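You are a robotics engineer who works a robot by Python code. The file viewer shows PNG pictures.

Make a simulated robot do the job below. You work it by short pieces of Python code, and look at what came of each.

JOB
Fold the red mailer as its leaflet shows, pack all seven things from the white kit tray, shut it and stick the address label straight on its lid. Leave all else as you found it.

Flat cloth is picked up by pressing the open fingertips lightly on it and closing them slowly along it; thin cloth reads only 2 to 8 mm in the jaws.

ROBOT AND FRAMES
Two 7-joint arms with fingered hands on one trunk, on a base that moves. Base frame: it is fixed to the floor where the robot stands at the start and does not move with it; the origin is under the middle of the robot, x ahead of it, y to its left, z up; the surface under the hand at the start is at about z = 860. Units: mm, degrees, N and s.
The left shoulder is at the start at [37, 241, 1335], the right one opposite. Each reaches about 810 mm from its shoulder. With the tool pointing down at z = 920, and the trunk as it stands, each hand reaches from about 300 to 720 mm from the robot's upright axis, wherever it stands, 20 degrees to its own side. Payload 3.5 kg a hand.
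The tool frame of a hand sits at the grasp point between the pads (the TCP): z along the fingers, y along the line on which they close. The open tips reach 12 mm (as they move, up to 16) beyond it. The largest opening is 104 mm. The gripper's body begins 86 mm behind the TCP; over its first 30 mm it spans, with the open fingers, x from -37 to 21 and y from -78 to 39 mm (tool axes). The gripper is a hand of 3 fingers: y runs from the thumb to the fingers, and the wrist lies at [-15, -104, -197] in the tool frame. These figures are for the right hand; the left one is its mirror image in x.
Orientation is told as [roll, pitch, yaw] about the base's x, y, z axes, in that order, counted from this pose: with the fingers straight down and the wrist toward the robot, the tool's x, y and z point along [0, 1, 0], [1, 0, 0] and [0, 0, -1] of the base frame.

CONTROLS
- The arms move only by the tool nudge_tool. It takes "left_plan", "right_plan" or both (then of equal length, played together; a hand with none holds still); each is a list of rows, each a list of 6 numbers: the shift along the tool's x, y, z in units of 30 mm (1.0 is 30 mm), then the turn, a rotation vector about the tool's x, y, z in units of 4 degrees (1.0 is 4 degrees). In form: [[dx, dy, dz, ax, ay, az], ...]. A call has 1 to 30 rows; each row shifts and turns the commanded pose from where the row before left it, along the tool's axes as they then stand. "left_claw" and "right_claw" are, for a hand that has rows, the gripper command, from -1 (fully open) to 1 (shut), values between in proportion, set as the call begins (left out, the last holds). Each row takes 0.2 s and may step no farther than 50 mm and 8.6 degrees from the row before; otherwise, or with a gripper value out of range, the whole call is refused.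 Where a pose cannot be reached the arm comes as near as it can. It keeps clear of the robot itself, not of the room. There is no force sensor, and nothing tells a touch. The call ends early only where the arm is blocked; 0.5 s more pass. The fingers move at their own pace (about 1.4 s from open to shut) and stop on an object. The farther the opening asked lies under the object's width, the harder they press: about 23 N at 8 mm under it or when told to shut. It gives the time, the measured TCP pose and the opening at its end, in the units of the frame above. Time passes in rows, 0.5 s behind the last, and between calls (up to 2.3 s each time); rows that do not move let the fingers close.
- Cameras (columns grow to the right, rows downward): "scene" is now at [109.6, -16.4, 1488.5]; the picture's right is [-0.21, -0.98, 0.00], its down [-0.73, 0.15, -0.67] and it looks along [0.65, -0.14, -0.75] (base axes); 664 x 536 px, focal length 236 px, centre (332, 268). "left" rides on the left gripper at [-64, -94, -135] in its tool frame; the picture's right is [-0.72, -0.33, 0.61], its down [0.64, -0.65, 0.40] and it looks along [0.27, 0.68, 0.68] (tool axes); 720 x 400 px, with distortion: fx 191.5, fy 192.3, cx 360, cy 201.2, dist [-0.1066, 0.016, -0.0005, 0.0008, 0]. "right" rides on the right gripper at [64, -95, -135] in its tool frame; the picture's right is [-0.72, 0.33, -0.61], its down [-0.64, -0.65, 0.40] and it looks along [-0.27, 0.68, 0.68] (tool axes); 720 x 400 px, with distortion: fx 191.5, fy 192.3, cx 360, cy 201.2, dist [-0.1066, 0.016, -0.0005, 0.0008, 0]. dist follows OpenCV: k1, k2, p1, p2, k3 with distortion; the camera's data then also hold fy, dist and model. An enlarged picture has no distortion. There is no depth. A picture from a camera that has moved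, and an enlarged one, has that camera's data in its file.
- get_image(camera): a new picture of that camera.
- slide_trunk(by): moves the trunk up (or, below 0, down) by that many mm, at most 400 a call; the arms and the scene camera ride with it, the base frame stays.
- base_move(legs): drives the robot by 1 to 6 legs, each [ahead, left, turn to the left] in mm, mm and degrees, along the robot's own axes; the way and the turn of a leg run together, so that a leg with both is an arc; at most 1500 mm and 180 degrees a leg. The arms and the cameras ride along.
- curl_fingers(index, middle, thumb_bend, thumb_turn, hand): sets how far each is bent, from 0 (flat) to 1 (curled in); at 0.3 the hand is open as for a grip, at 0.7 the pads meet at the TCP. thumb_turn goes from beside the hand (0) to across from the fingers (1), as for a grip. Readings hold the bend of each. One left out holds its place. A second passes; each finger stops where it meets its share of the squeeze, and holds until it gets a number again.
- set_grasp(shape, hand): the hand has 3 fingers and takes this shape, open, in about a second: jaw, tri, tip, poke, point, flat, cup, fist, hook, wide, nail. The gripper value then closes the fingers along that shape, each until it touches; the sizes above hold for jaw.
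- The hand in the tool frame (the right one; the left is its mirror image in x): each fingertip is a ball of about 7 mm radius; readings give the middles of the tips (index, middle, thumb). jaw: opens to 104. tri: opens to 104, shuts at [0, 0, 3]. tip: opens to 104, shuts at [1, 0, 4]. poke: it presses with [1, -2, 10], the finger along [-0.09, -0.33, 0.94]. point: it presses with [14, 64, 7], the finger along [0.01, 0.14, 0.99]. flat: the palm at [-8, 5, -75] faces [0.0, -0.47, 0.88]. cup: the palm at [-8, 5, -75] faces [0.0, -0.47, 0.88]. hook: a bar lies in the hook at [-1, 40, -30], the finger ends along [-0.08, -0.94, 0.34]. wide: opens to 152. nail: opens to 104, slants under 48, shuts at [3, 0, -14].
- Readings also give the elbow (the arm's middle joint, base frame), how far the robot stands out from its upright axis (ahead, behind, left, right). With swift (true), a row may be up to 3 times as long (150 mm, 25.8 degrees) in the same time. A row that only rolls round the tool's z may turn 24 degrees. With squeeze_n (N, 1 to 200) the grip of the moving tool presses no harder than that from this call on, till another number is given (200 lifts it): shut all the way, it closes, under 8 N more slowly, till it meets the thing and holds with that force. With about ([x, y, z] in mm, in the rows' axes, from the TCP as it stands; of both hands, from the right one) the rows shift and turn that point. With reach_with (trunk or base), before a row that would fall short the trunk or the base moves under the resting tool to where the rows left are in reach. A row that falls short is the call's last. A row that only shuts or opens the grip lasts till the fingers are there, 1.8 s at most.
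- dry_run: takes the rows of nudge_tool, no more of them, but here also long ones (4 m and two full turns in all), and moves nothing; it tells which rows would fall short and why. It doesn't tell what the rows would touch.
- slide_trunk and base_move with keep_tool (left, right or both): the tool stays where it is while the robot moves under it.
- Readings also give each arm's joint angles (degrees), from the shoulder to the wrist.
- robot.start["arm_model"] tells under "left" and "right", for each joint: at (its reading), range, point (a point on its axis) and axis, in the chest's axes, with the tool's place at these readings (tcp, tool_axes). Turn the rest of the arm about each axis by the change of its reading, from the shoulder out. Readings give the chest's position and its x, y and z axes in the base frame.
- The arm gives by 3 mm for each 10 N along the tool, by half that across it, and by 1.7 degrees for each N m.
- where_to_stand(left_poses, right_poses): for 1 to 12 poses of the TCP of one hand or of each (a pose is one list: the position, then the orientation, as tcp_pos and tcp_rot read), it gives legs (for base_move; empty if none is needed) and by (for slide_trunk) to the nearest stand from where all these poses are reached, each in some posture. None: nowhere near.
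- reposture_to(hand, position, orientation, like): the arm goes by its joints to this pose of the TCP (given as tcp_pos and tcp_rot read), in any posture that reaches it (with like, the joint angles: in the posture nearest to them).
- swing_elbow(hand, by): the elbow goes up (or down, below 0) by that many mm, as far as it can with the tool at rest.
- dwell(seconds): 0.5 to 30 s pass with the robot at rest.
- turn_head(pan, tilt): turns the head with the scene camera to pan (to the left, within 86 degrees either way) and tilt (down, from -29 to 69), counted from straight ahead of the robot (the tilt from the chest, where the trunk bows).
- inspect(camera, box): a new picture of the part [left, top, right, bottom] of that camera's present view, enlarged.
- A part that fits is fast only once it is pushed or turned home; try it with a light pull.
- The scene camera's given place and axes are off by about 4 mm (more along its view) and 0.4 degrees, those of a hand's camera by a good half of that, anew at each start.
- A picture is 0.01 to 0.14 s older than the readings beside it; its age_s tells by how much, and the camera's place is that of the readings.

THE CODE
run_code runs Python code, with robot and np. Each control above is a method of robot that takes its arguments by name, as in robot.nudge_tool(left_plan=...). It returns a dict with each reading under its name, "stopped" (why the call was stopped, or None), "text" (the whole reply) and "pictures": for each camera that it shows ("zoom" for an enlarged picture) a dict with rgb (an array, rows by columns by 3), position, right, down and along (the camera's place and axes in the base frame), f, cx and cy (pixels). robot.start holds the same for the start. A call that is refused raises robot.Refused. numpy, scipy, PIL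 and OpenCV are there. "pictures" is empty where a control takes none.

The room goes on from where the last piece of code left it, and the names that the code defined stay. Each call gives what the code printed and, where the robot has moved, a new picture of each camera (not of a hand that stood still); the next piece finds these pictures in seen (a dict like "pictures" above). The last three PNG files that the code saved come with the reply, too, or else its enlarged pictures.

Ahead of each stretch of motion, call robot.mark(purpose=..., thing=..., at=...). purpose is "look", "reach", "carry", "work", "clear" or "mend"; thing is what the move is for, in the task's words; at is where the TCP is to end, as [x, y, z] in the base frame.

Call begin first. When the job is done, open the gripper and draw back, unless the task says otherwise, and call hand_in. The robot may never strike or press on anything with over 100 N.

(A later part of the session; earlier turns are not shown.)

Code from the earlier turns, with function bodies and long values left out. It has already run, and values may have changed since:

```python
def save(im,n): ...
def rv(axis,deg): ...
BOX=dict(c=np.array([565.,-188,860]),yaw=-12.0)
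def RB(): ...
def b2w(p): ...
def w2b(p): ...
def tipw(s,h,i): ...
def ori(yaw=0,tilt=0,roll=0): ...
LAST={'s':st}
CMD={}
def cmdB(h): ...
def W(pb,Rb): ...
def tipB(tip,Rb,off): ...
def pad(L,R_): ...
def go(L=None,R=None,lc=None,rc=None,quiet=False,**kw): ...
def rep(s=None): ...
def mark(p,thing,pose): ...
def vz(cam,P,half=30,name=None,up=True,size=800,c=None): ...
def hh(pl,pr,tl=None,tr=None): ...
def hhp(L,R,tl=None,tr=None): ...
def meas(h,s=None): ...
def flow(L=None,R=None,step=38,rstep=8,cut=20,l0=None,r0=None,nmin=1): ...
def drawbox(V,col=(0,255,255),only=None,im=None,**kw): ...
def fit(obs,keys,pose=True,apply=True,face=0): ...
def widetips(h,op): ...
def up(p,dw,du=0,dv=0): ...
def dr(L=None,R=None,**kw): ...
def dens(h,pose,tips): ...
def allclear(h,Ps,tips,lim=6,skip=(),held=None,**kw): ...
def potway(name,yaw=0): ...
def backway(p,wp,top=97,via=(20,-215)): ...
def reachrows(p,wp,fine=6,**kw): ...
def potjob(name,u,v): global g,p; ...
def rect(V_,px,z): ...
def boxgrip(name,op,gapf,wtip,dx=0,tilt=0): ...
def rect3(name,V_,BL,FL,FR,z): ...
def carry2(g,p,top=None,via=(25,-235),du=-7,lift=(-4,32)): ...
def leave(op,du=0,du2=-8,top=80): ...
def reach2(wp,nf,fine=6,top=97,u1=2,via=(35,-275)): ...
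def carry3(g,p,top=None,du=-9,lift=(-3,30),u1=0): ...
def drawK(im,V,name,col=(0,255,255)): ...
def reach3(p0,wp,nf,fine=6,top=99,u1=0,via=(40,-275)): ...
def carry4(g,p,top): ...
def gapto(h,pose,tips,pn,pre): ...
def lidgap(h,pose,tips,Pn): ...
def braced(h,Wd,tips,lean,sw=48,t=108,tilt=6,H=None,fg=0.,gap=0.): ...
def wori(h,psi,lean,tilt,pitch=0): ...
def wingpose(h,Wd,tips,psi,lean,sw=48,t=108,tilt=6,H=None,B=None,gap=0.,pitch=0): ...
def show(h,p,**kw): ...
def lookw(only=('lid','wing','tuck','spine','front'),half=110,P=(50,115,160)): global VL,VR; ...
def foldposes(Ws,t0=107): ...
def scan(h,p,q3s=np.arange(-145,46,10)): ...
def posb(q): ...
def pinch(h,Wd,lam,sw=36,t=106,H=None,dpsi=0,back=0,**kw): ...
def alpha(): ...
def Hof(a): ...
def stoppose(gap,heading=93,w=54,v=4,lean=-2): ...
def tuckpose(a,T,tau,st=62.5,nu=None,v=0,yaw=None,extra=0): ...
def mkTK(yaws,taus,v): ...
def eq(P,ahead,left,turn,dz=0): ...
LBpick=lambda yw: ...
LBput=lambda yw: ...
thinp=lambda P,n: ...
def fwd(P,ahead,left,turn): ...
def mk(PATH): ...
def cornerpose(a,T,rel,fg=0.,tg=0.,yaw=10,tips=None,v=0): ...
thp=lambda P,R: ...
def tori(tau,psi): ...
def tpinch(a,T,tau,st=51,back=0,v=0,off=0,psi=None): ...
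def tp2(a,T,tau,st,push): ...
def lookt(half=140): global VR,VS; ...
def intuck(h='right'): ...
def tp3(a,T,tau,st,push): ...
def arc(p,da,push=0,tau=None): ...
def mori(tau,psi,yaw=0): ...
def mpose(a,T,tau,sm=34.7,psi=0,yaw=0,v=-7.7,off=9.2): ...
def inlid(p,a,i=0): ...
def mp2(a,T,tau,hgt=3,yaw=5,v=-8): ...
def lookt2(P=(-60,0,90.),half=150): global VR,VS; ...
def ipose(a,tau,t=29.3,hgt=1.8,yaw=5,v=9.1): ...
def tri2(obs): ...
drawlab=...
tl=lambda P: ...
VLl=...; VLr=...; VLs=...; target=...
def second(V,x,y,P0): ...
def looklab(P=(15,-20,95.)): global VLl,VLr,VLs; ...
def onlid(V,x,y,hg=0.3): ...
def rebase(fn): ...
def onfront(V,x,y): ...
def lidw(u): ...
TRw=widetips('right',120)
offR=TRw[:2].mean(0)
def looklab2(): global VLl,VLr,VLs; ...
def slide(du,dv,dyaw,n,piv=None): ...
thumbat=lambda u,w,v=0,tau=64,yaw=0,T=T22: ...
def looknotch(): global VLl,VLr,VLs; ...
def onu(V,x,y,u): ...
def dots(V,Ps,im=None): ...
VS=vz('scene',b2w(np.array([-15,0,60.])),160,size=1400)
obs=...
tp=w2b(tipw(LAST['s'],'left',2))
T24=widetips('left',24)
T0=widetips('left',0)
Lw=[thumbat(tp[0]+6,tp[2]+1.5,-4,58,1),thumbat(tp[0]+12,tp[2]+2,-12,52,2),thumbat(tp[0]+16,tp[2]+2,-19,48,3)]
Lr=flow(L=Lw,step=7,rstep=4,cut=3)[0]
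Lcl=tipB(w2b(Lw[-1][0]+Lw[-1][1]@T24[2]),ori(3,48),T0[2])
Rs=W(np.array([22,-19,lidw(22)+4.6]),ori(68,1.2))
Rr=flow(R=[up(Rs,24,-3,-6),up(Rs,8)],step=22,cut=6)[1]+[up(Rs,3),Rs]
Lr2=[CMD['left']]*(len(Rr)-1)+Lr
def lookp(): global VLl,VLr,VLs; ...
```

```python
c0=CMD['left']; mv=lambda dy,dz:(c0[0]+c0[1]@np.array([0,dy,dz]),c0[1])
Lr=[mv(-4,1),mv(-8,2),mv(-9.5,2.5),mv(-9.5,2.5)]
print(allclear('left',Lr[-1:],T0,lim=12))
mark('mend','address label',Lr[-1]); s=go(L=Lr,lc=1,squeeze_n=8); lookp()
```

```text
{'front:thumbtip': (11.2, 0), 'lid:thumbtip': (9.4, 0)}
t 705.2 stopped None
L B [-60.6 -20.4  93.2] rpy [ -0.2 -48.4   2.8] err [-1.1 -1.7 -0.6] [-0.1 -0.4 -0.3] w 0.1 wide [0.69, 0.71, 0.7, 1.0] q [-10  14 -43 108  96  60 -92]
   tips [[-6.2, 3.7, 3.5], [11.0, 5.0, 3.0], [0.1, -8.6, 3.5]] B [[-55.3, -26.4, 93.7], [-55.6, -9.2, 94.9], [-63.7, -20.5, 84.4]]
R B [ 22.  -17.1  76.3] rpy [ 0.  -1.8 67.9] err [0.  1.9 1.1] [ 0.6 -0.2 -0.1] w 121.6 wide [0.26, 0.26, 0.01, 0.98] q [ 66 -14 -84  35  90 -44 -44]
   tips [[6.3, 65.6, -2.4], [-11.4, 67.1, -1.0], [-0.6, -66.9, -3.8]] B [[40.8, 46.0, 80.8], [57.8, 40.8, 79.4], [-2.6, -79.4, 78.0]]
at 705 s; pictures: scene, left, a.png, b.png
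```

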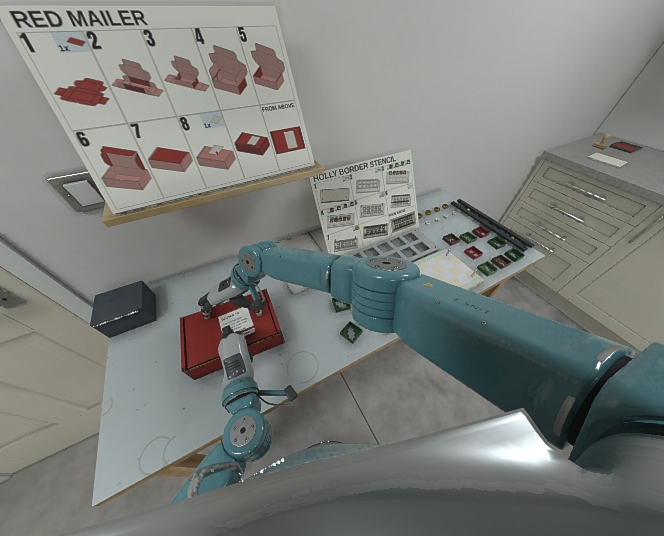

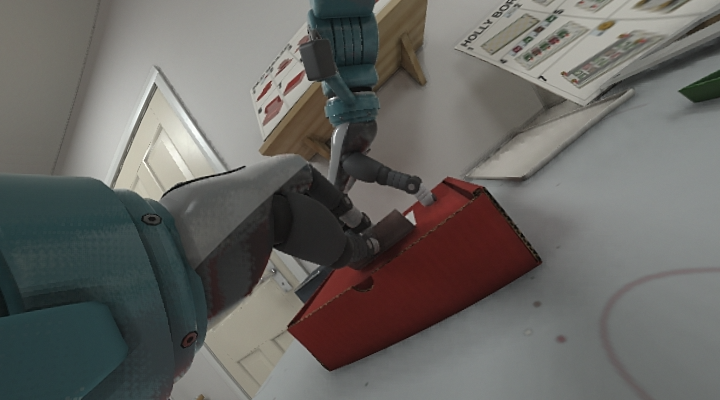

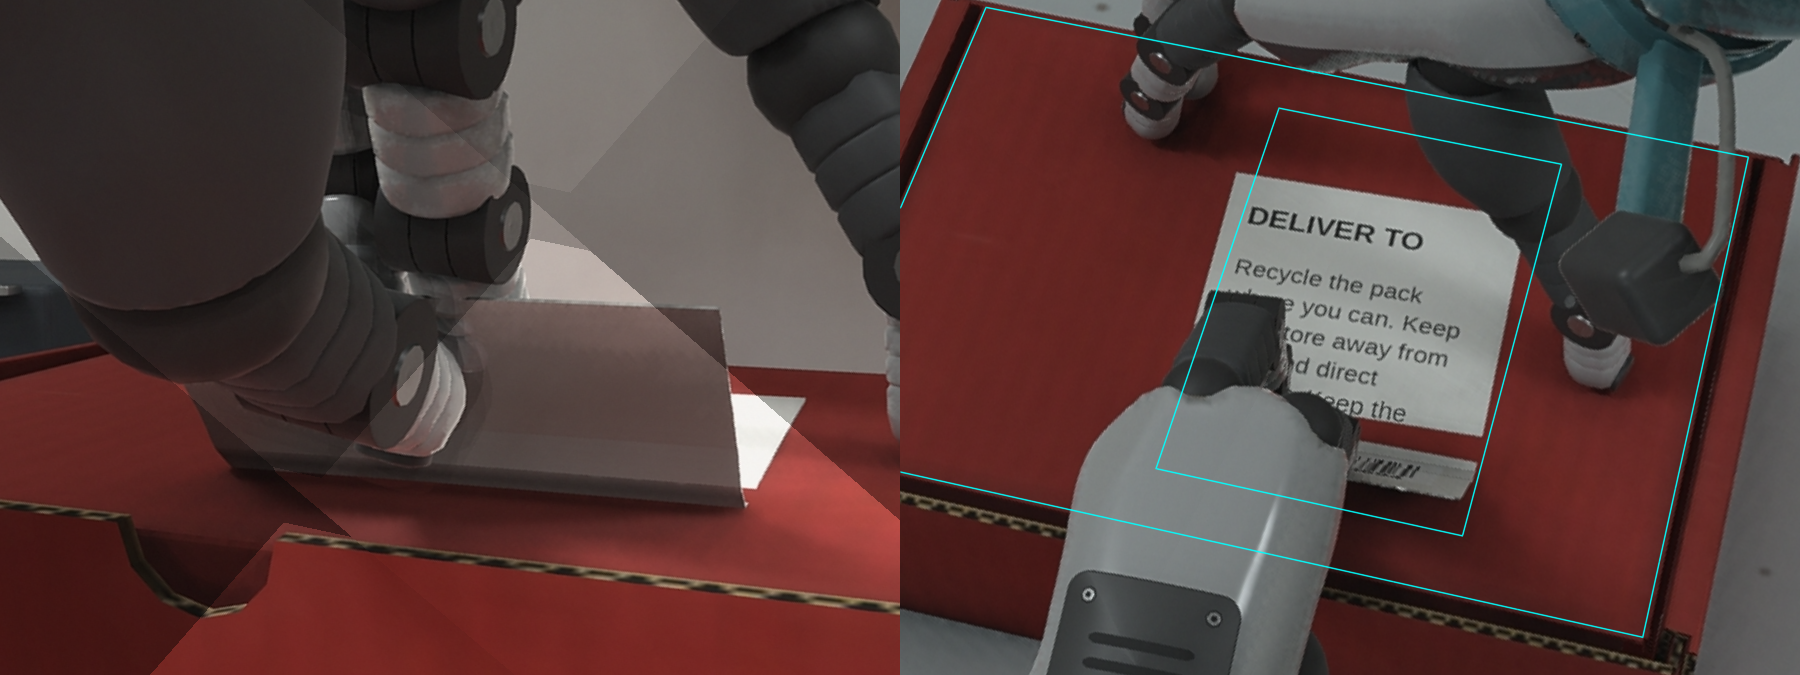

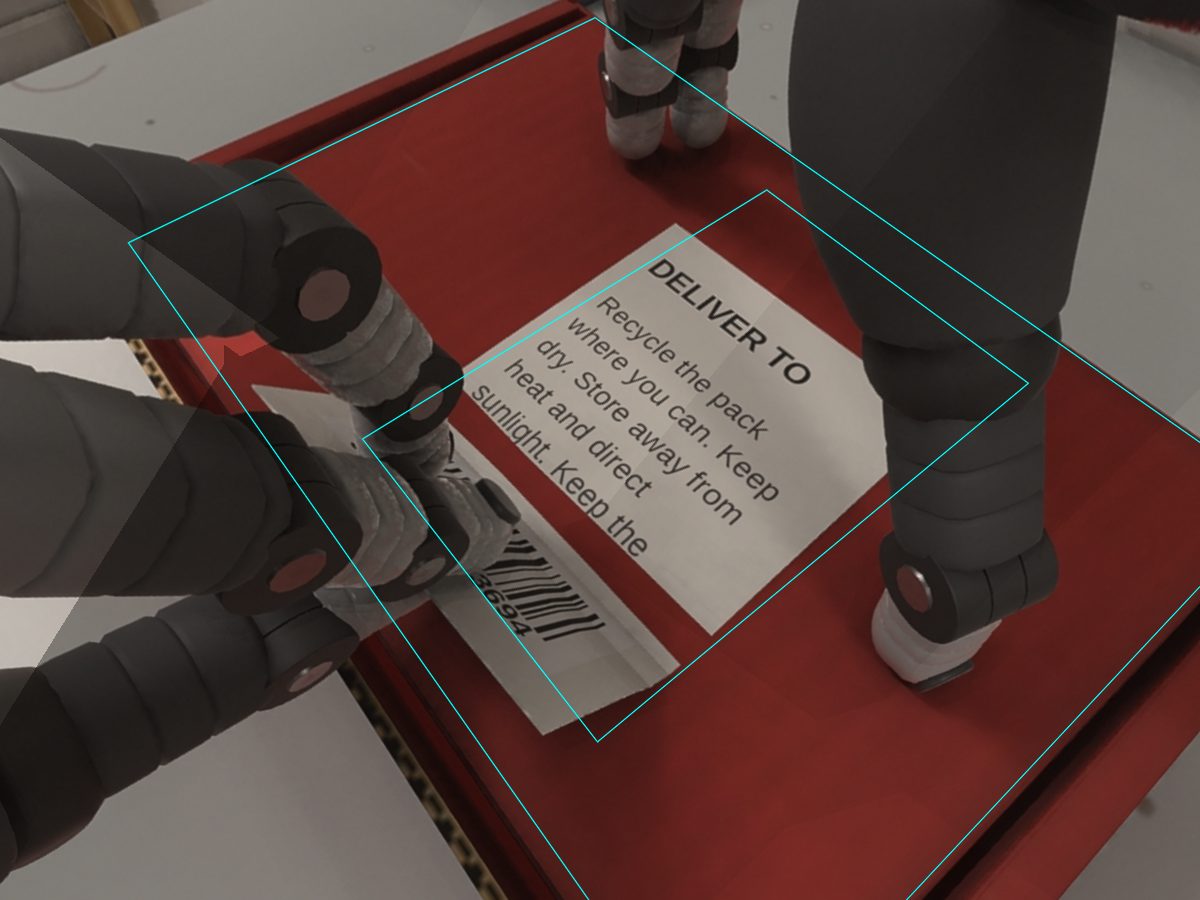

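```python
c0=CMD['left']; Lr=[up(c0,dw,du) for du,dw in ((1.5,3.5),(3,7),(4.5,11),(6,15))]
mark('mend','address label',Lr[-1]); s=go(L=Lr); lookp()
```

```text
t 706.5 stopped None
L B [-54.3 -19.5 109.1] rpy [ -0.2 -48.3   2.8] err [-0.8 -0.8  0.3] [-0.1 -0.3 -0.3] w 0.1 wide [0.7, 0.71, 0.7, 1.0] q [-10  14 -42 111  99  60 -96]
   tips [[-6.1, 1.5, 4.4], [11.1, 3.1, 2.3], [0.3, -8.1, 2.8]] B [[-49.7, -25.4, 107.3], [-51.0, -8.2, 109.9], [-57.6, -19.3, 101.2]]
R B [ 22.2 -16.9  76.7] rpy [ 0.1 -1.9 67.9] err [0.2 2.1 1.5] [ 0.7 -0.2 -0.1] w 120.9 wide [0.26, 0.26, 0.01, 0.98] q [ 66 -14 -84  35  90 -44 -44]
   tips [[6.3, 65.6, -2.4], [-10.5, 66.5, 0.2], [-0.6, -66.9, -3.8]] B [[41.0, 46.1, 81.3], [56.9, 40.7, 78.7], [-2.4, -79.2, 78.3]]
at 707 s; pictures: scene, left, a.png, b.png
```

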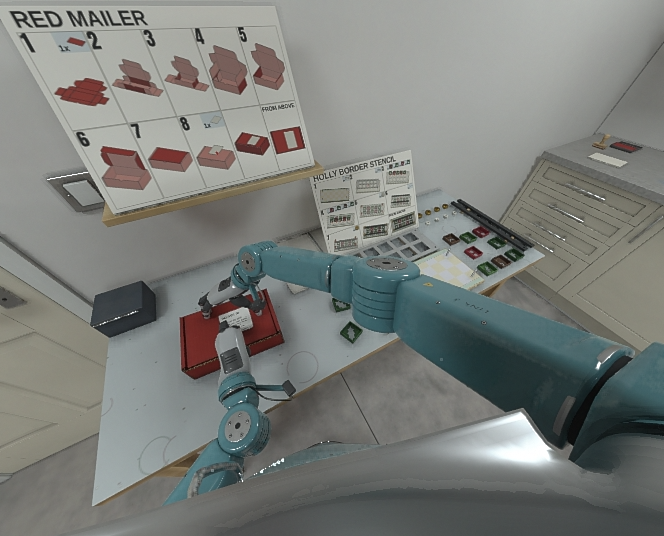

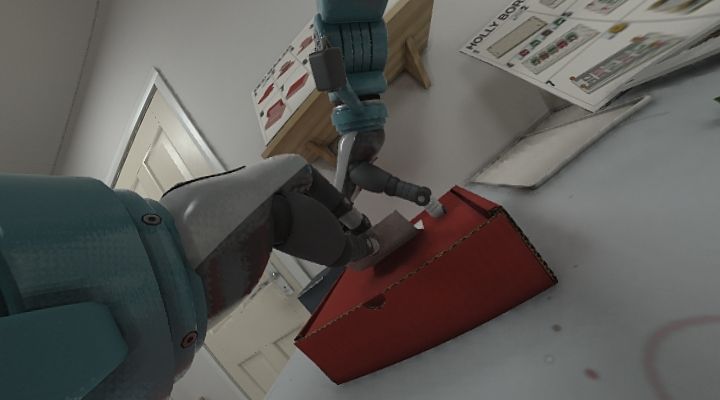

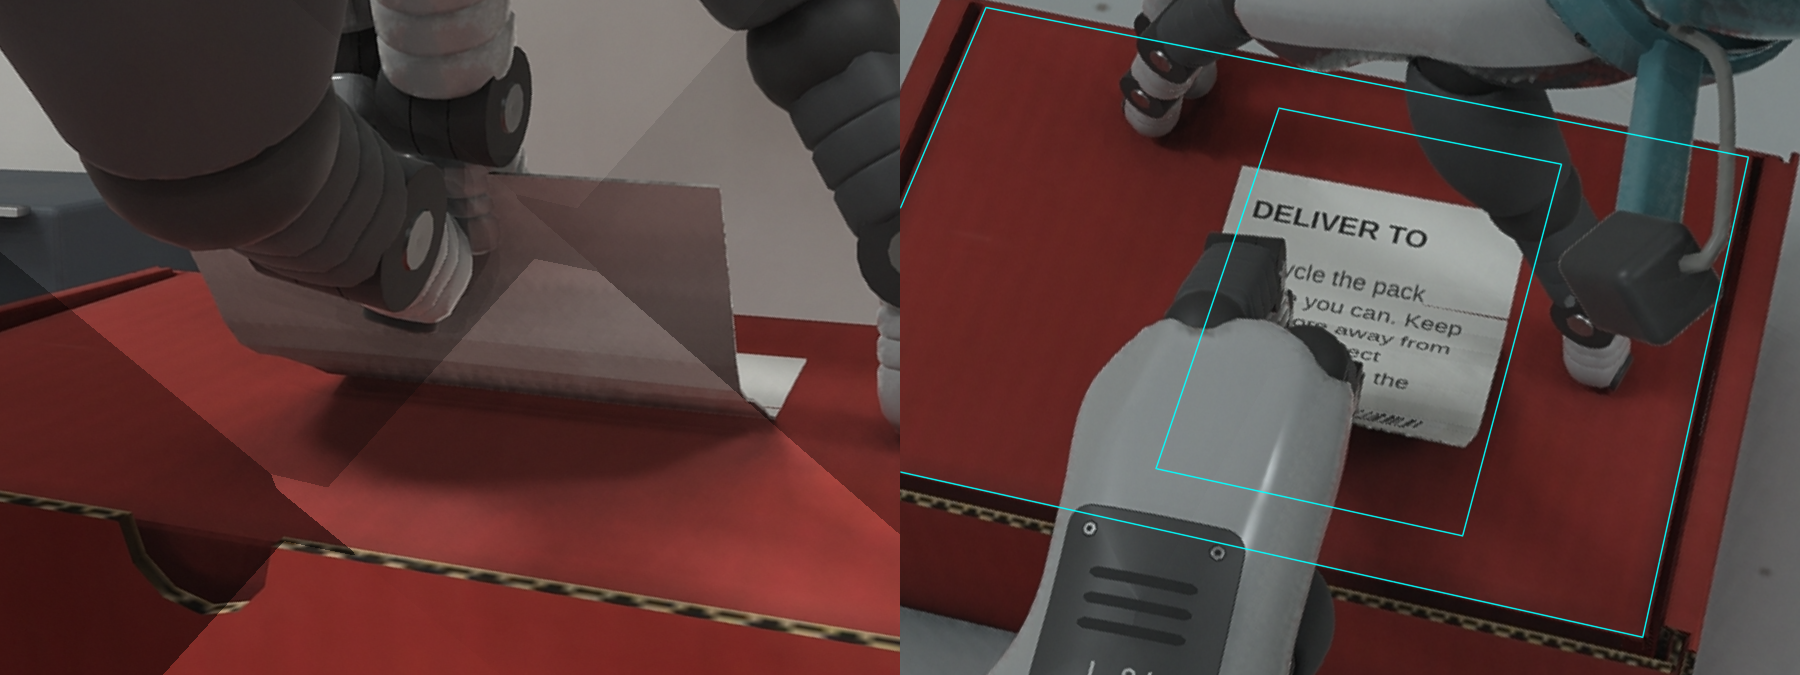

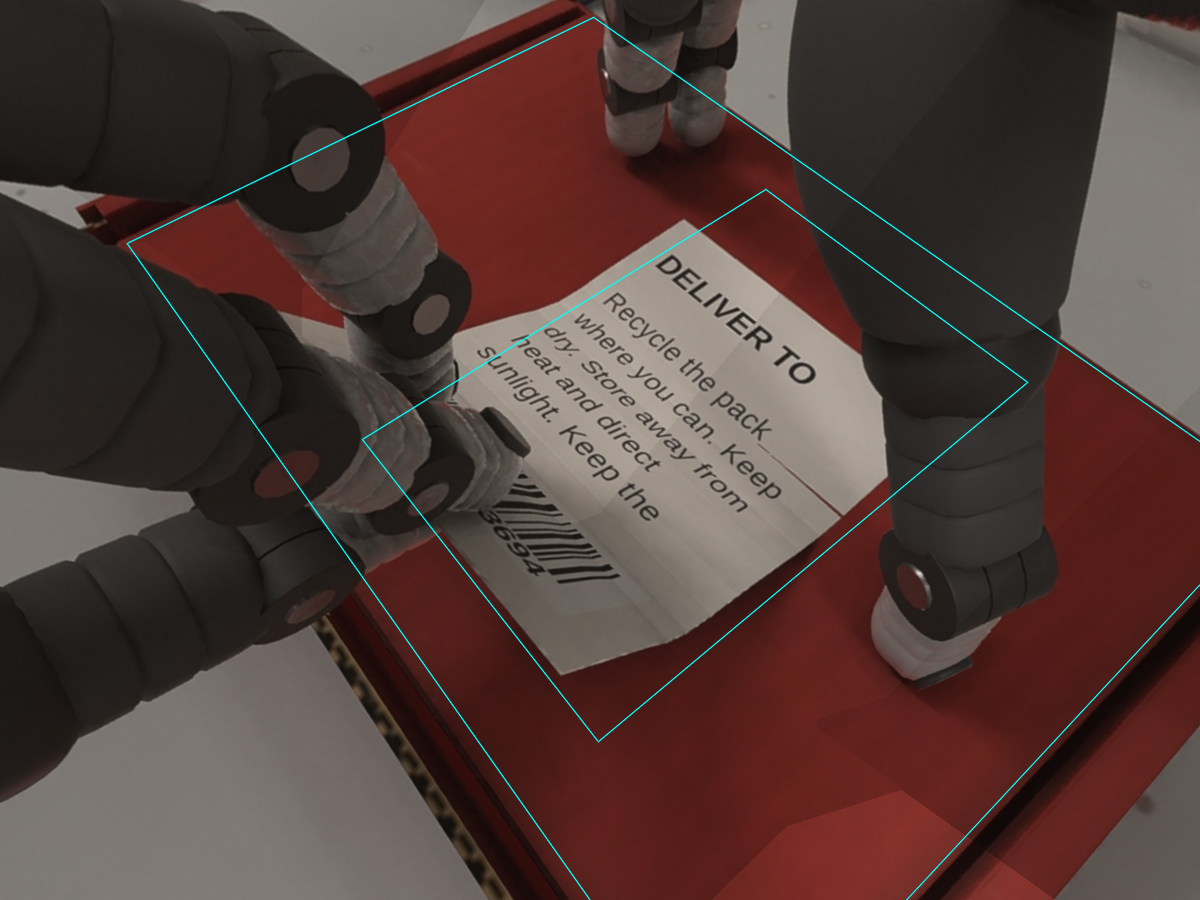

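```python
c0=CMD['left']; m0=w2b(meas('left')[0])
pe=(up(c0,97.5-m0[2],-39.3-m0[0],-20.6-m0[1])[0],rv([0,0,1],-3.0)@c0[1])
Lr=flow(L=[(up(pe,7,-4)[0],pe[1]),pe],step=6,cut=3)[0]; print(len(Lr),hhp(Lr,None,T0,TRw),allclear('left',Lr,T0,lim=12))
mark('mend','address label',pe); s=go(L=Lr); lookp()
```

```text
4 (30.5, 'index', 'thumb', 3) {}
t 708.0 stopped None
L B [-39.6 -19.5  96.9] rpy [ -0.2 -48.    0.1] err [-1.1  0.3 -0.3] [-0.1 -0.  -0. ] w 0.1 wide [0.69, 0.71, 0.7, 1.0] q [ -8  16 -41 108 100  56 -93]
   tips [[-6.1, 1.5, 4.4], [11.1, 3.1, 2.3], [1.3, -7.9, 3.3]] B [[-35.3, -25.6, 95.1], [-35.8, -8.4, 97.6], [-42.4, -18.2, 88.8]]
R B [ 22.1 -18.5  76.5] rpy [-0.1 -1.3 67.8] err [0.1 0.5 1.3] [ 0.1 -0.1 -0.2] w 118.7 wide [0.3, 0.26, 0.17, 0.98] q [ 66 -14 -84  35  90 -45 -43]
   tips [[6.0, 62.6, 0.2], [-10.6, 67.5, -1.8], [-1.1, -62.0, -1.3]] B [[40.2, 41.8, 77.7], [57.4, 40.0, 79.8], [-0.2, -76.3, 76.4]]
at 708 s; pictures: scene, left, a.png, b.png
```

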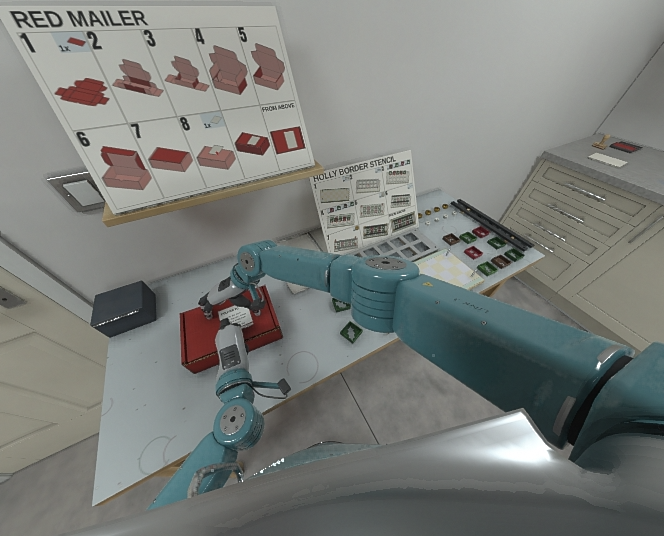

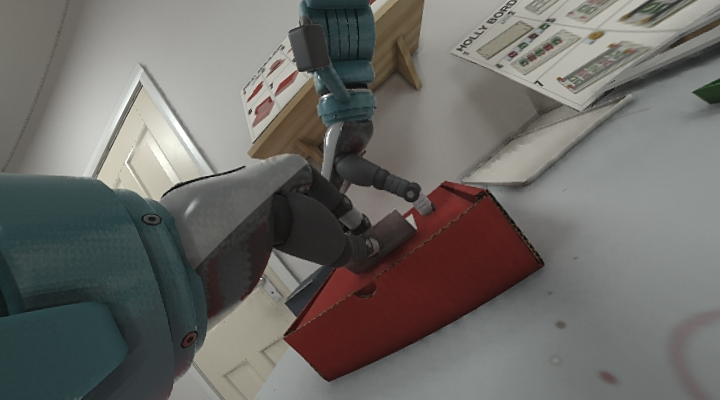

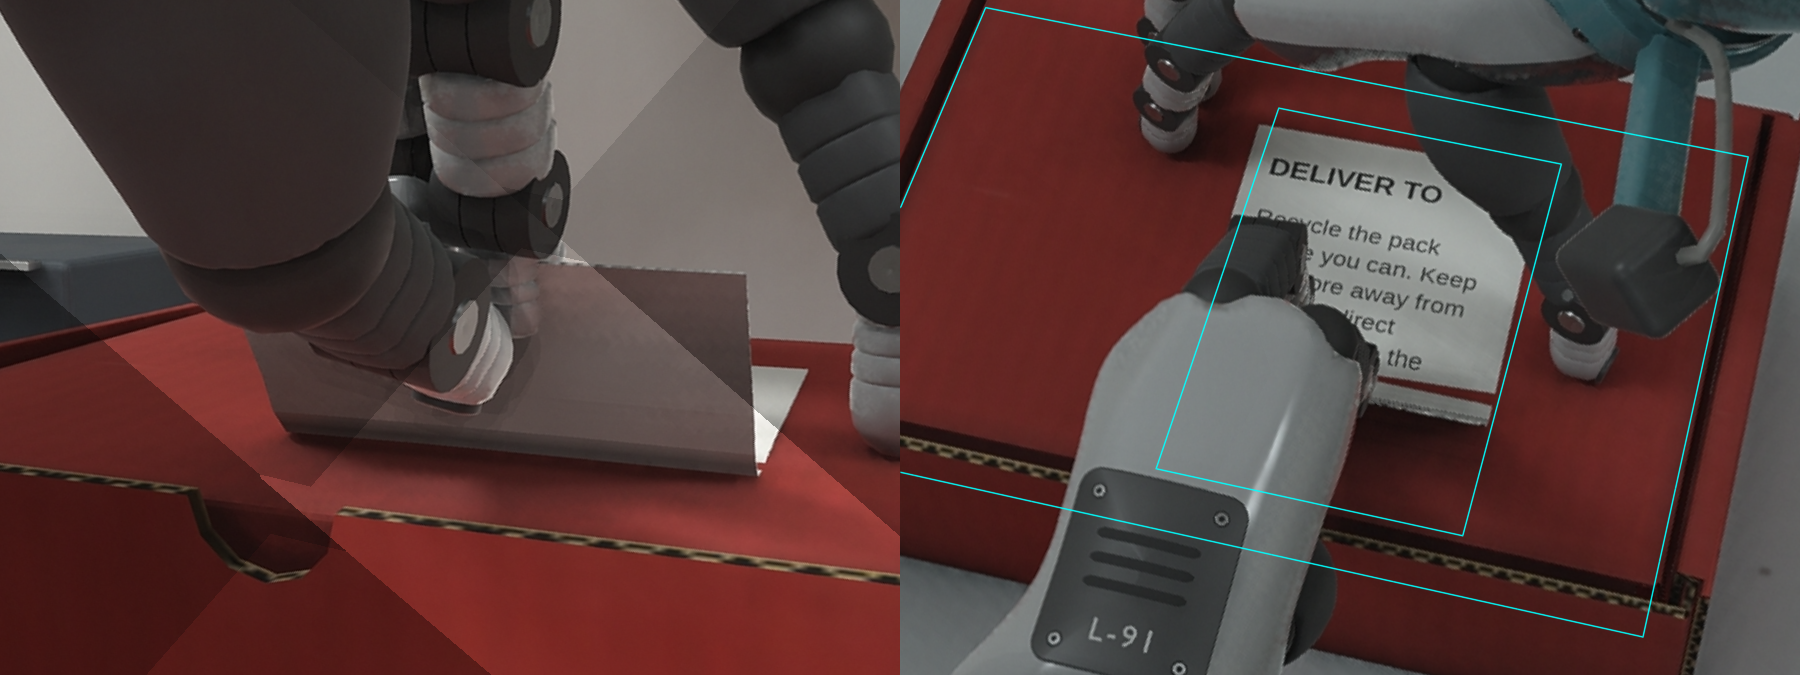

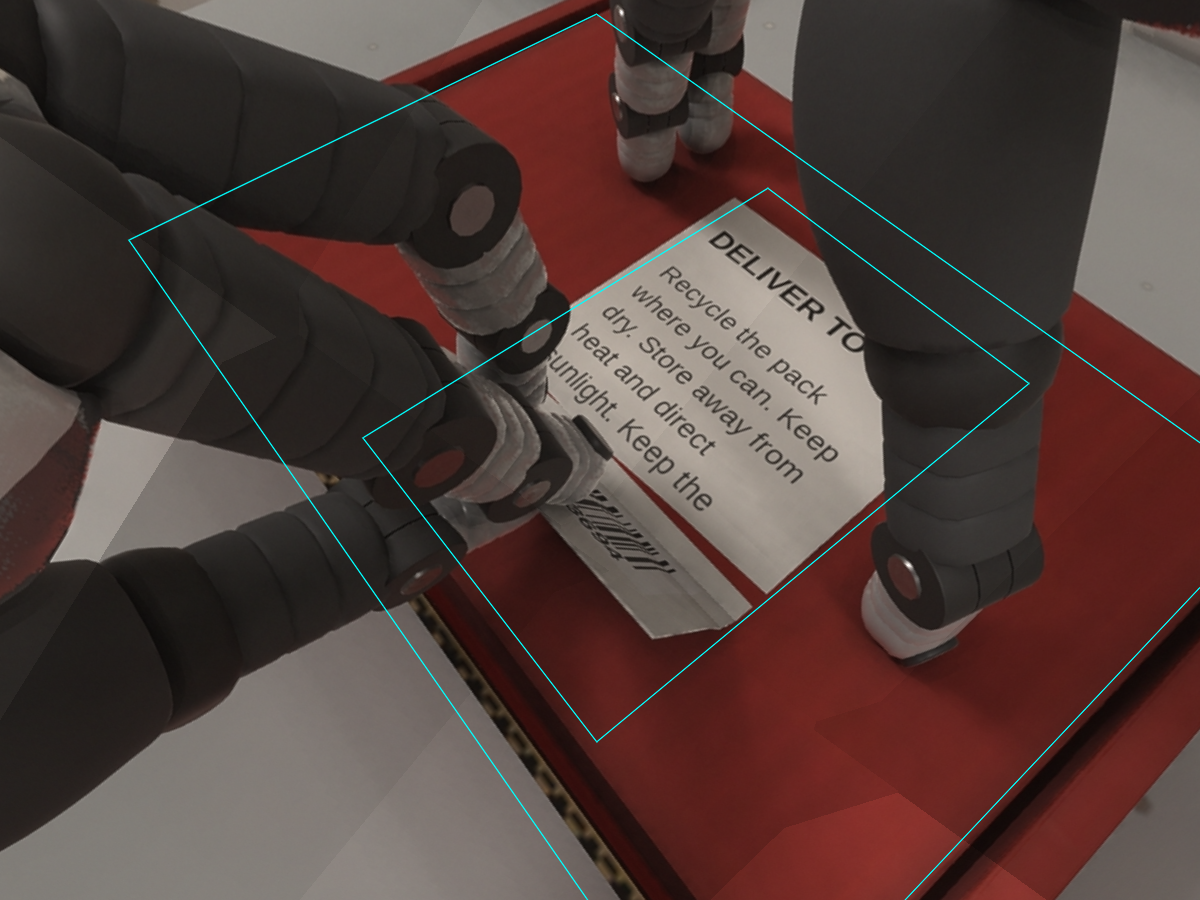

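```python
VS=vz('scene',b2w(np.array([0,0,60.])),160,size=1400); save(drawbox(VS,only=('lid','outer','front')),'a.png')
```

```text
at 708 s; pictures: a.png
```

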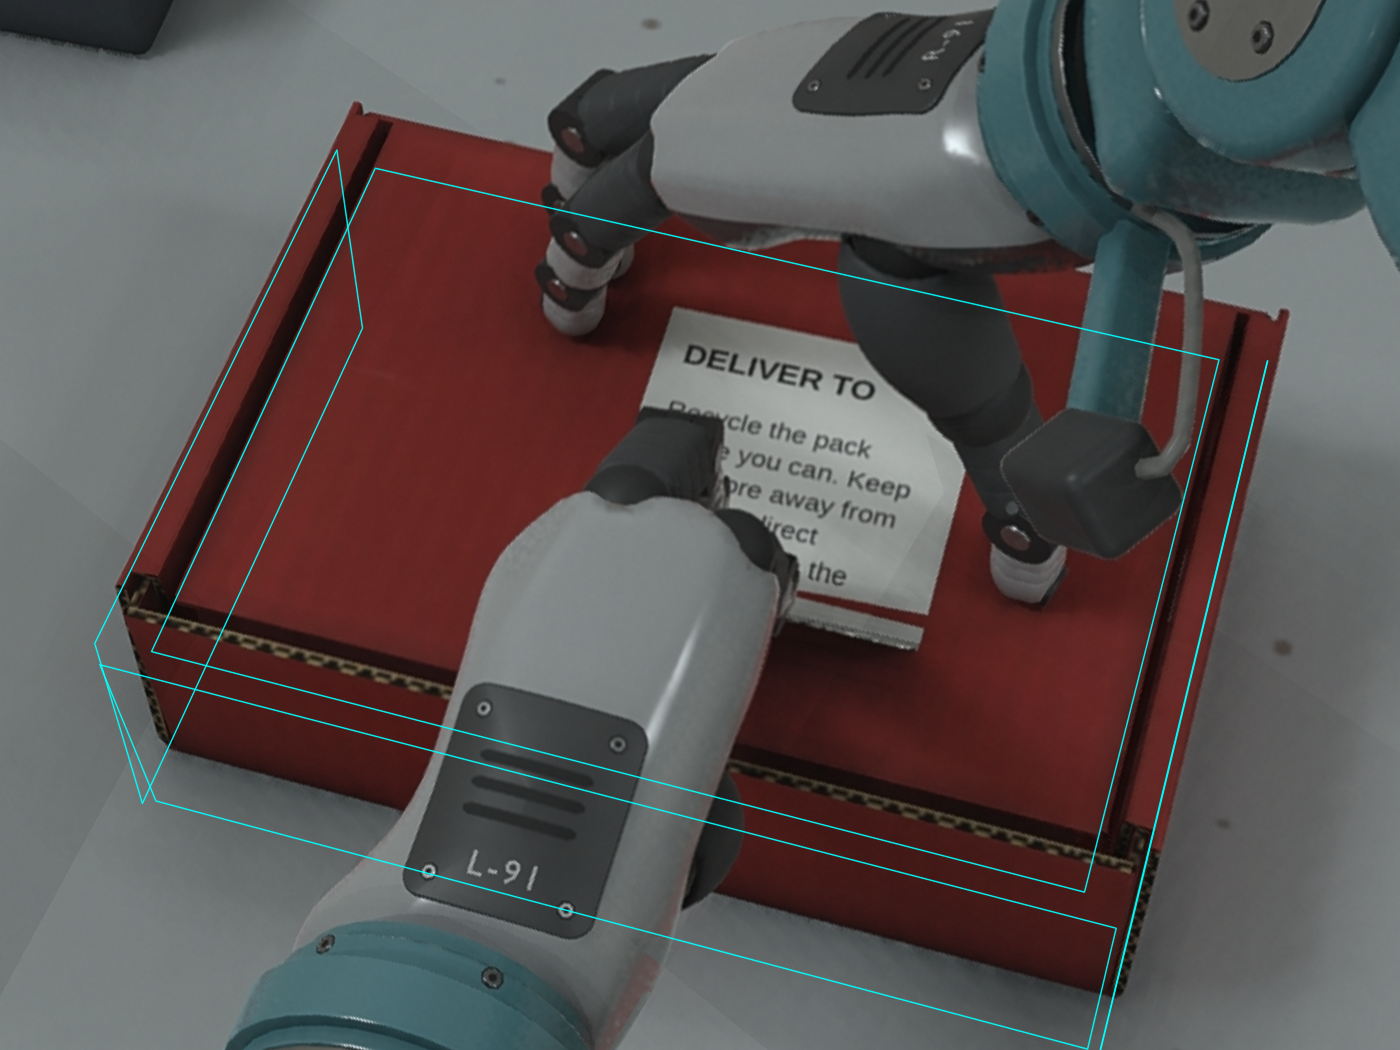

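```python
obs=[(VS,'outerL',(69.5,75.3),(356,104)),(VS,'outerR',(69.5,75.3),(1284,312)),(VS,'outerL',(69.5,-75.3),(119,586)),(VS,'outerR',(69.5,-75.3),(1155,850)),(VS,'lid',(144,104.6),(175,596)),(VS,'lid',(144,-104.6),(1103,831)),(VS,'front',(68.7,112.7),(126,609)),(VS,'front',(68.7,-112.7),(1131,862))]
fit(obs,['H','F']); print(alpha(),'BL',onlid(VS,674,307).round(1),'right edge',onlid(VS,964,476).round(1),onlid(VS,929,614).round(1))
rep()
c0=cmdB('left')[0]
Lw=[W(c0+[4,0,14],ori(1,51)),W(c0+[8,0,27],ori(2,56)),W(c0+[10,0,38],ori(2,60))]
Lr=flow(L=Lw,step=6,cut=3)[0]; print(len(Lr),hhp(Lr,None,T0,np.array(LAST['s']['right_fingertips'])),dr(L=Lr))
```

```text
shift [15.2 -0.1  0. ] {'H': 90.7, 'F': 85.4} res [0.7 1.1 0.8 1.1 0.6 0.6 0.4 0.5]
-1.5047836029783639 BL [35.7 21.6 71.3] right edge [  7.7 -55.5  70.6] [-30.4 -56.9  69.6]
t 708.0 stopped None
L B [-54.8 -19.3  96.9] rpy [ -0.2 -48.    0.1] err [-1.1  0.3 -0.3] [-0.1 -0.  -0. ] w 0.1 wide [0.69, 0.71, 0.7, 1.0] q [ -8  16 -41 108 100  56 -93]
   tips [[-6.1, 1.5, 4.4], [11.1, 3.1, 2.3], [1.3, -7.9, 3.3]] B [[-50.6, -25.4, 95.1], [-51.0, -8.2, 97.6], [-57.7, -18.0, 88.8]]
R B [  6.9 -18.3  76.5] rpy [-0.1 -1.3 67.8] err [0.1 0.5 1.3] [ 0.1 -0.1 -0.2] w 118.7 wide [0.3, 0.26, 0.17, 0.98] q [ 66 -14 -84  35  90 -45 -43]
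   tips [[6.0, 62.6, 0.2], [-10.6, 67.5, -1.8], [-1.1, -62.0, -1.3]] B [[25.0, 41.9, 77.7], [42.2, 40.1, 79.8], [-15.5, -76.2, 76.4]]
7 (16.7, 'index', 'thumb', 6) every row is in reach
at 708 s; pictures: scene
```

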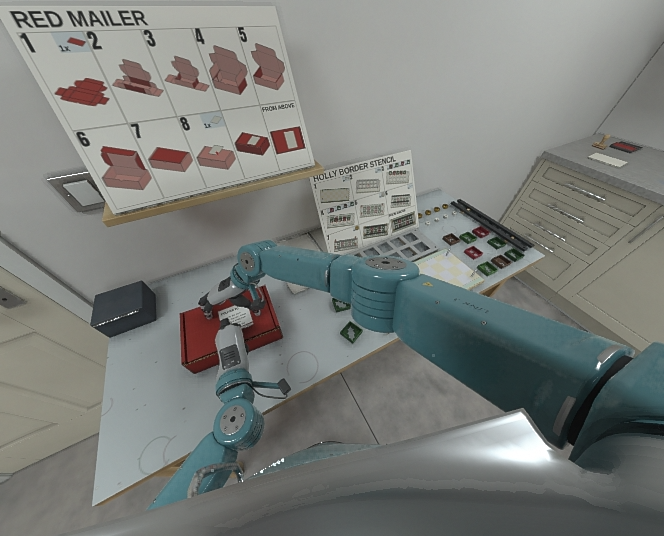

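```python
mark('mend','address label',Lr[-1]); s=go(L=Lr)
def lookp(P=(-15,-20,90.),half=70):
    global VLl,VLs,VLr
    VLl=vz('left',b2w(np.array(P)),half,size=900); VLs=vz('scene',b2w(np.array([-5,-20,80.])),120,size=900); VLr=vz('right',b2w(np.array([-15,-20,85.])),120,size=1200)
    save(np.hstack([drawlab(VLl,target()),drawlab(VLs,target(),im=drawbox(VLs,only=('lid',)))]),'a.png'); save(drawlab(VLr,target(),im=drawbox(VLr,only=('lid',))),'b.png')
lookp(P=(-5,-20,100.))
```

```text
t 709.9 stopped None
L B [-45.5 -19.9 135.5] rpy [  0.4 -60.    1.4] err [-1.7 -0.3  0.3] [ 0.2  0.  -0.3] w 0.1 wide [0.69, 0.71, 0.7, 1.0] q [ -6  16 -43 105  87  60 -84]
   tips [[-6.4, 2.9, 3.6], [11.3, 5.1, 4.5], [0.1, -6.7, 2.5]] B [[-40.8, -26.2, 136.2], [-39.4, -8.4, 137.7], [-46.7, -19.8, 128.4]]
R B [  7.2 -16.5  76.6] rpy [ 0.  -1.6 67.9] err [0.5 2.3 1.4] [ 0.4 -0.2 -0.1] w 119.9 wide [0.27, 0.26, 0.09, 0.98] q [ 66 -14 -84  35  90 -44 -43]
   tips [[6.2, 65.5, -2.8], [-10.6, 67.5, -1.8], [0.6, -65.5, -1.9]] B [[26.1, 46.4, 81.2], [42.4, 41.9, 80.3], [-18.0, -77.0, 76.7]]
at 710 s; pictures: scene, left, a.png, b.png
```

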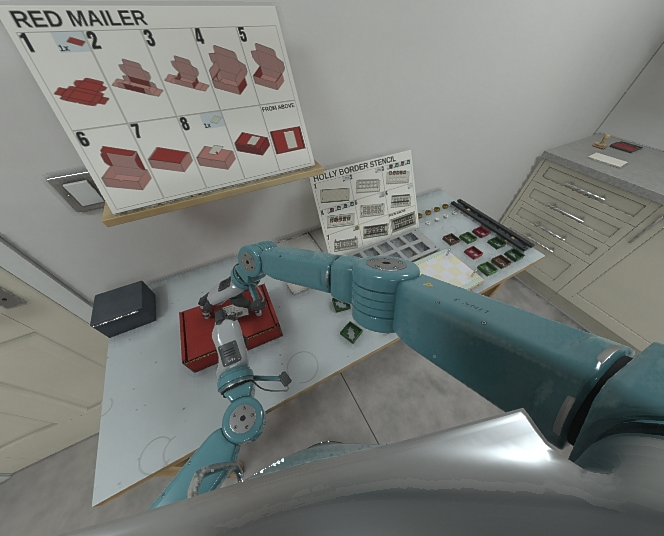

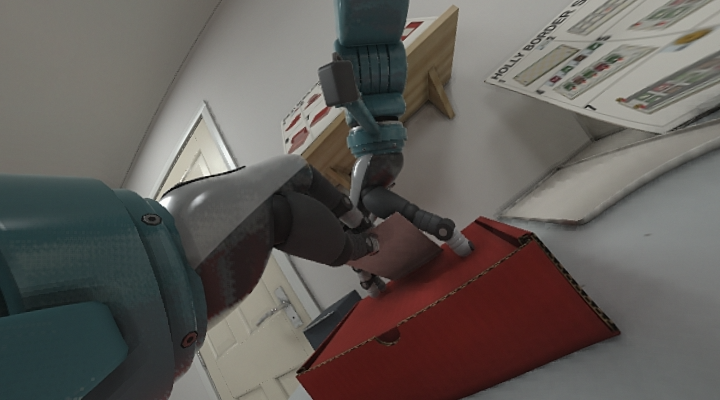

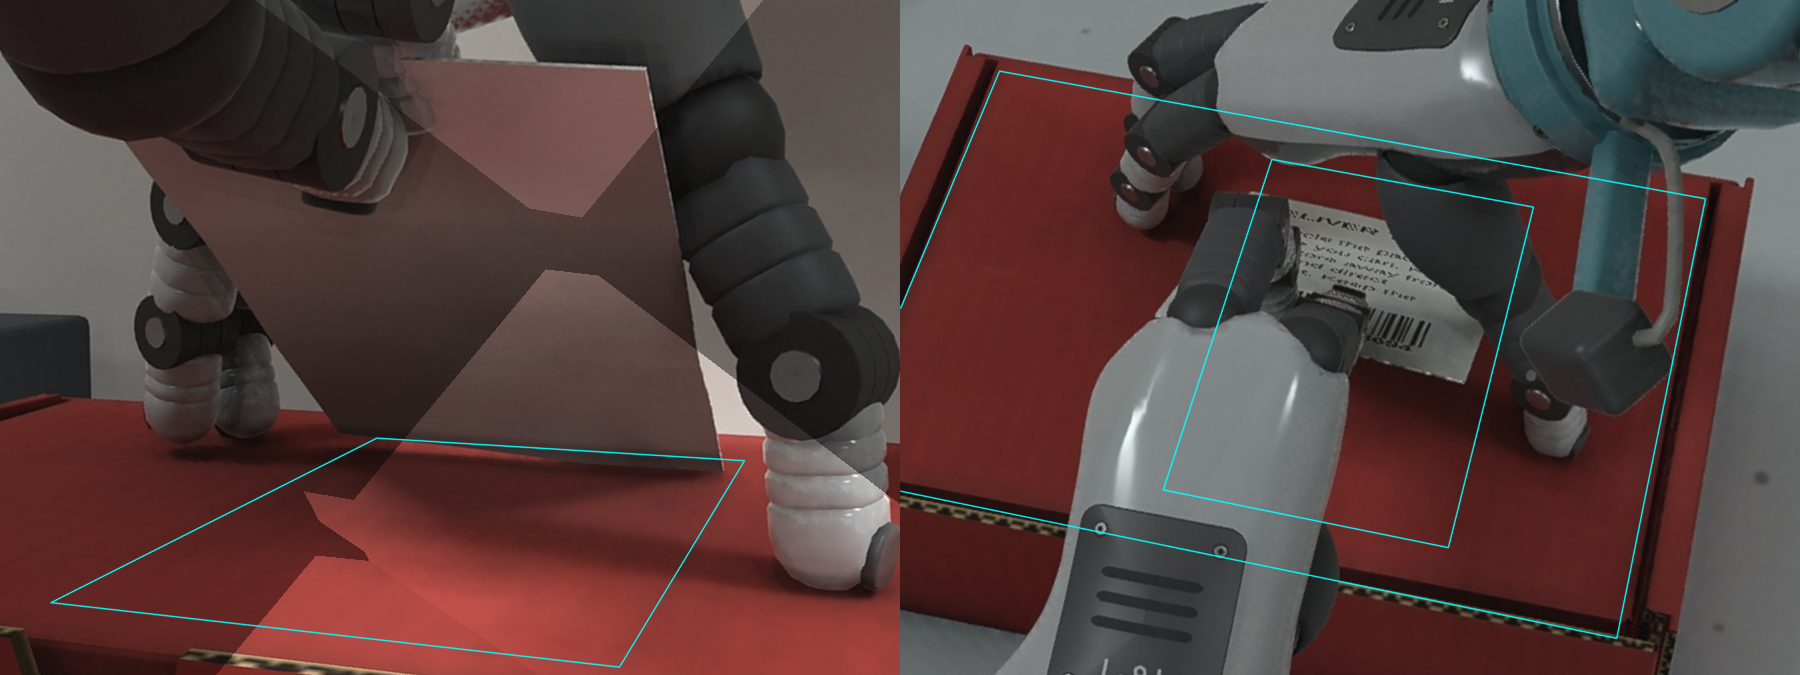

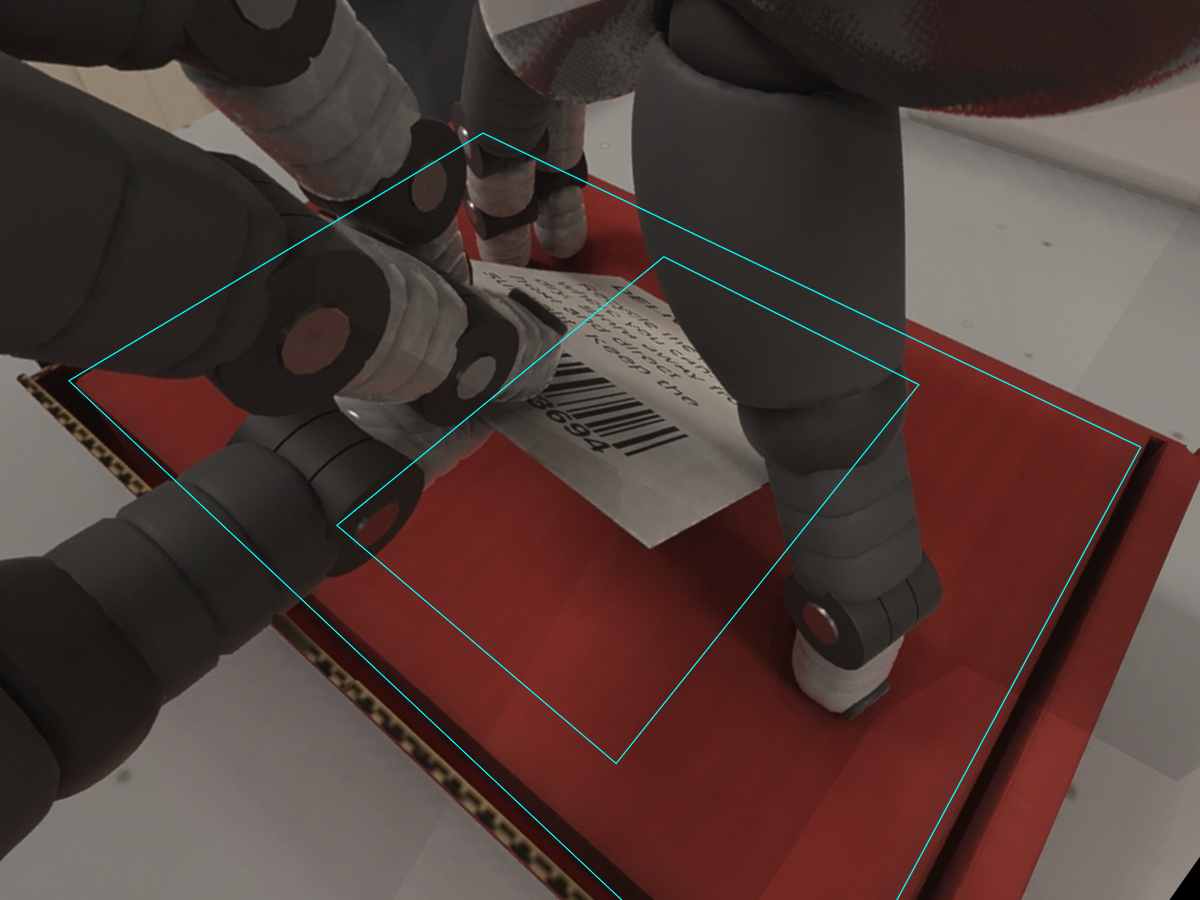

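```python
TRn=np.array(LAST['s']['right_fingertips'])
Rwait=tipB([42,-88,lidw(38)+8+30],ori(52,-4),offR)
c0=CMD['right']; cb=cmdB('right')[0]
Rw=[up(c0,12,4),W(cb+[30,-6,32],ori(60,-1)),W(cb+[22,-70,38],ori(54,-3)),Rwait]
Rr=flow(R=Rw,step=22,cut=10)[1]; n=len(Rr)
l0=CMD['left']; Le=W(cmdB('left')[0]+[4,0,11],ori(1,62))
Lr=[l0]*2+flow(L=[Le],nmin=n-2)[0]
print(n,dr(L=Lr,R=Rr),hhp(Lr,Rr,T0,TRn),allclear('right',Rr,TRn,lim=12),w2b(Rwait[0]))
# the label as a cloud of points, to keep the right hand off it
Pm=meas('left'); FRp=tri2([(VLl,646,68),(VLr,650,548),(VLs,566,383)])[0]; BRp=b2w(onlid(VLl,722,470,0.8)); print(w2b(FRp),w2b(BRp),tl(FRp),tl(BRp),np.linalg.norm(FRp-BRp))
cloud=np.array([FRp+(BRp-FRp)*a+RB()@np.array([0,76*b,4*b]) for a in np.linspace(0,1,12) for b in np.linspace(0,1,8)])
for i,p in enumerate(Rr):
    nm,P,r=dens('right',p,TRn); D=np.linalg.norm(P[:,None]-cloud[None],axis=2).min(1)-r; print(i,round(D.min(),1),nm[D.argmin()])
```

```text
8 every row is in reach (27.4, 'index', 'thumb', 0) {} [  -1.4 -139.7  112.3]
[-52.8 -59.4 136. ] [ 44.3 -55.6  72. ] [-39.2  -3.7  -7.6] [-38.7 -10.5 108.5] 116.3234843022227
0 10.6 thumbtip
1 17.1 thumbtip
2 32.2 indextip
3 33.9 indextip
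4 35.0 indextip
5 31.0 indextip
6 26.6 indextip
7 31.0 indextip
at 710 s; pictures: scene
```

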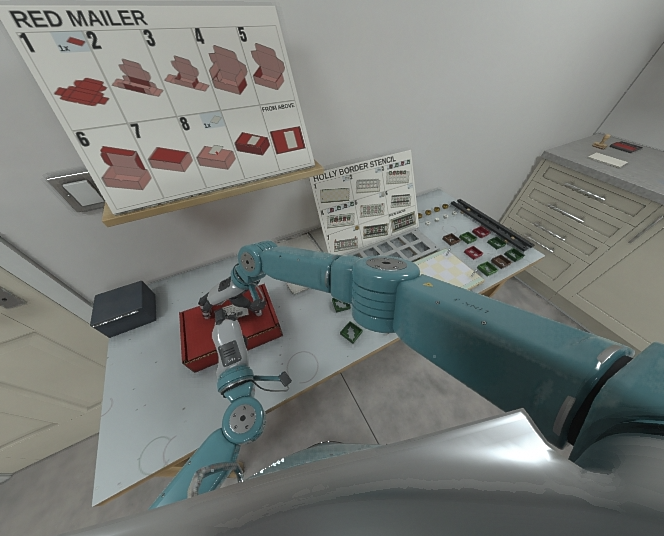

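```python
mark('mend','address label',Le); s=go(L=Lr,R=Rr)
VS=vz('scene',b2w(np.array([0,0,60.])),160,size=1400); save(drawbox(VS,only=('lid','outer','front')),'c.png')
lookp(P=(0,-20,105.),half=80)
```

```text
t 712.1 stopped None
L B [-40.7 -19.6 144.9] rpy [ -0.4 -61.5   1.5] err [-0.9  0.  -1.3] [-0.2  0.5  0.1] w 0.1 wide [0.7, 0.71, 0.7, 1.0] q [ -5  16 -43 106  86  60 -84]
   tips [[-5.9, 1.5, 4.2], [11.8, 4.0, 2.9], [0.1, -6.7, 2.5]] B [[-36.2, -25.4, 144.2], [-36.5, -7.7, 147.0], [-41.7, -19.6, 137.8]]
R B [  -1.  -138.3  111.4] rpy [ 0.1  3.6 51.9] err [ 0.4  1.4 -0.9] [ 0.4 -0.2 -0.1] w 121.4 wide [0.27, 0.26, 0.01, 0.99] q [ 75  11 -93  70  78 -45  -4]
   tips [[6.2, 65.5, -2.8], [-11.6, 67.1, 0.0], [-0.9, -67.8, -2.7]] B [[34.6, -82.9, 110.1], [49.4, -92.7, 107.2], [-42.0, -191.9, 118.4]]
at 712 s; pictures: scene, right, left, c.png, a.png, b.png
```

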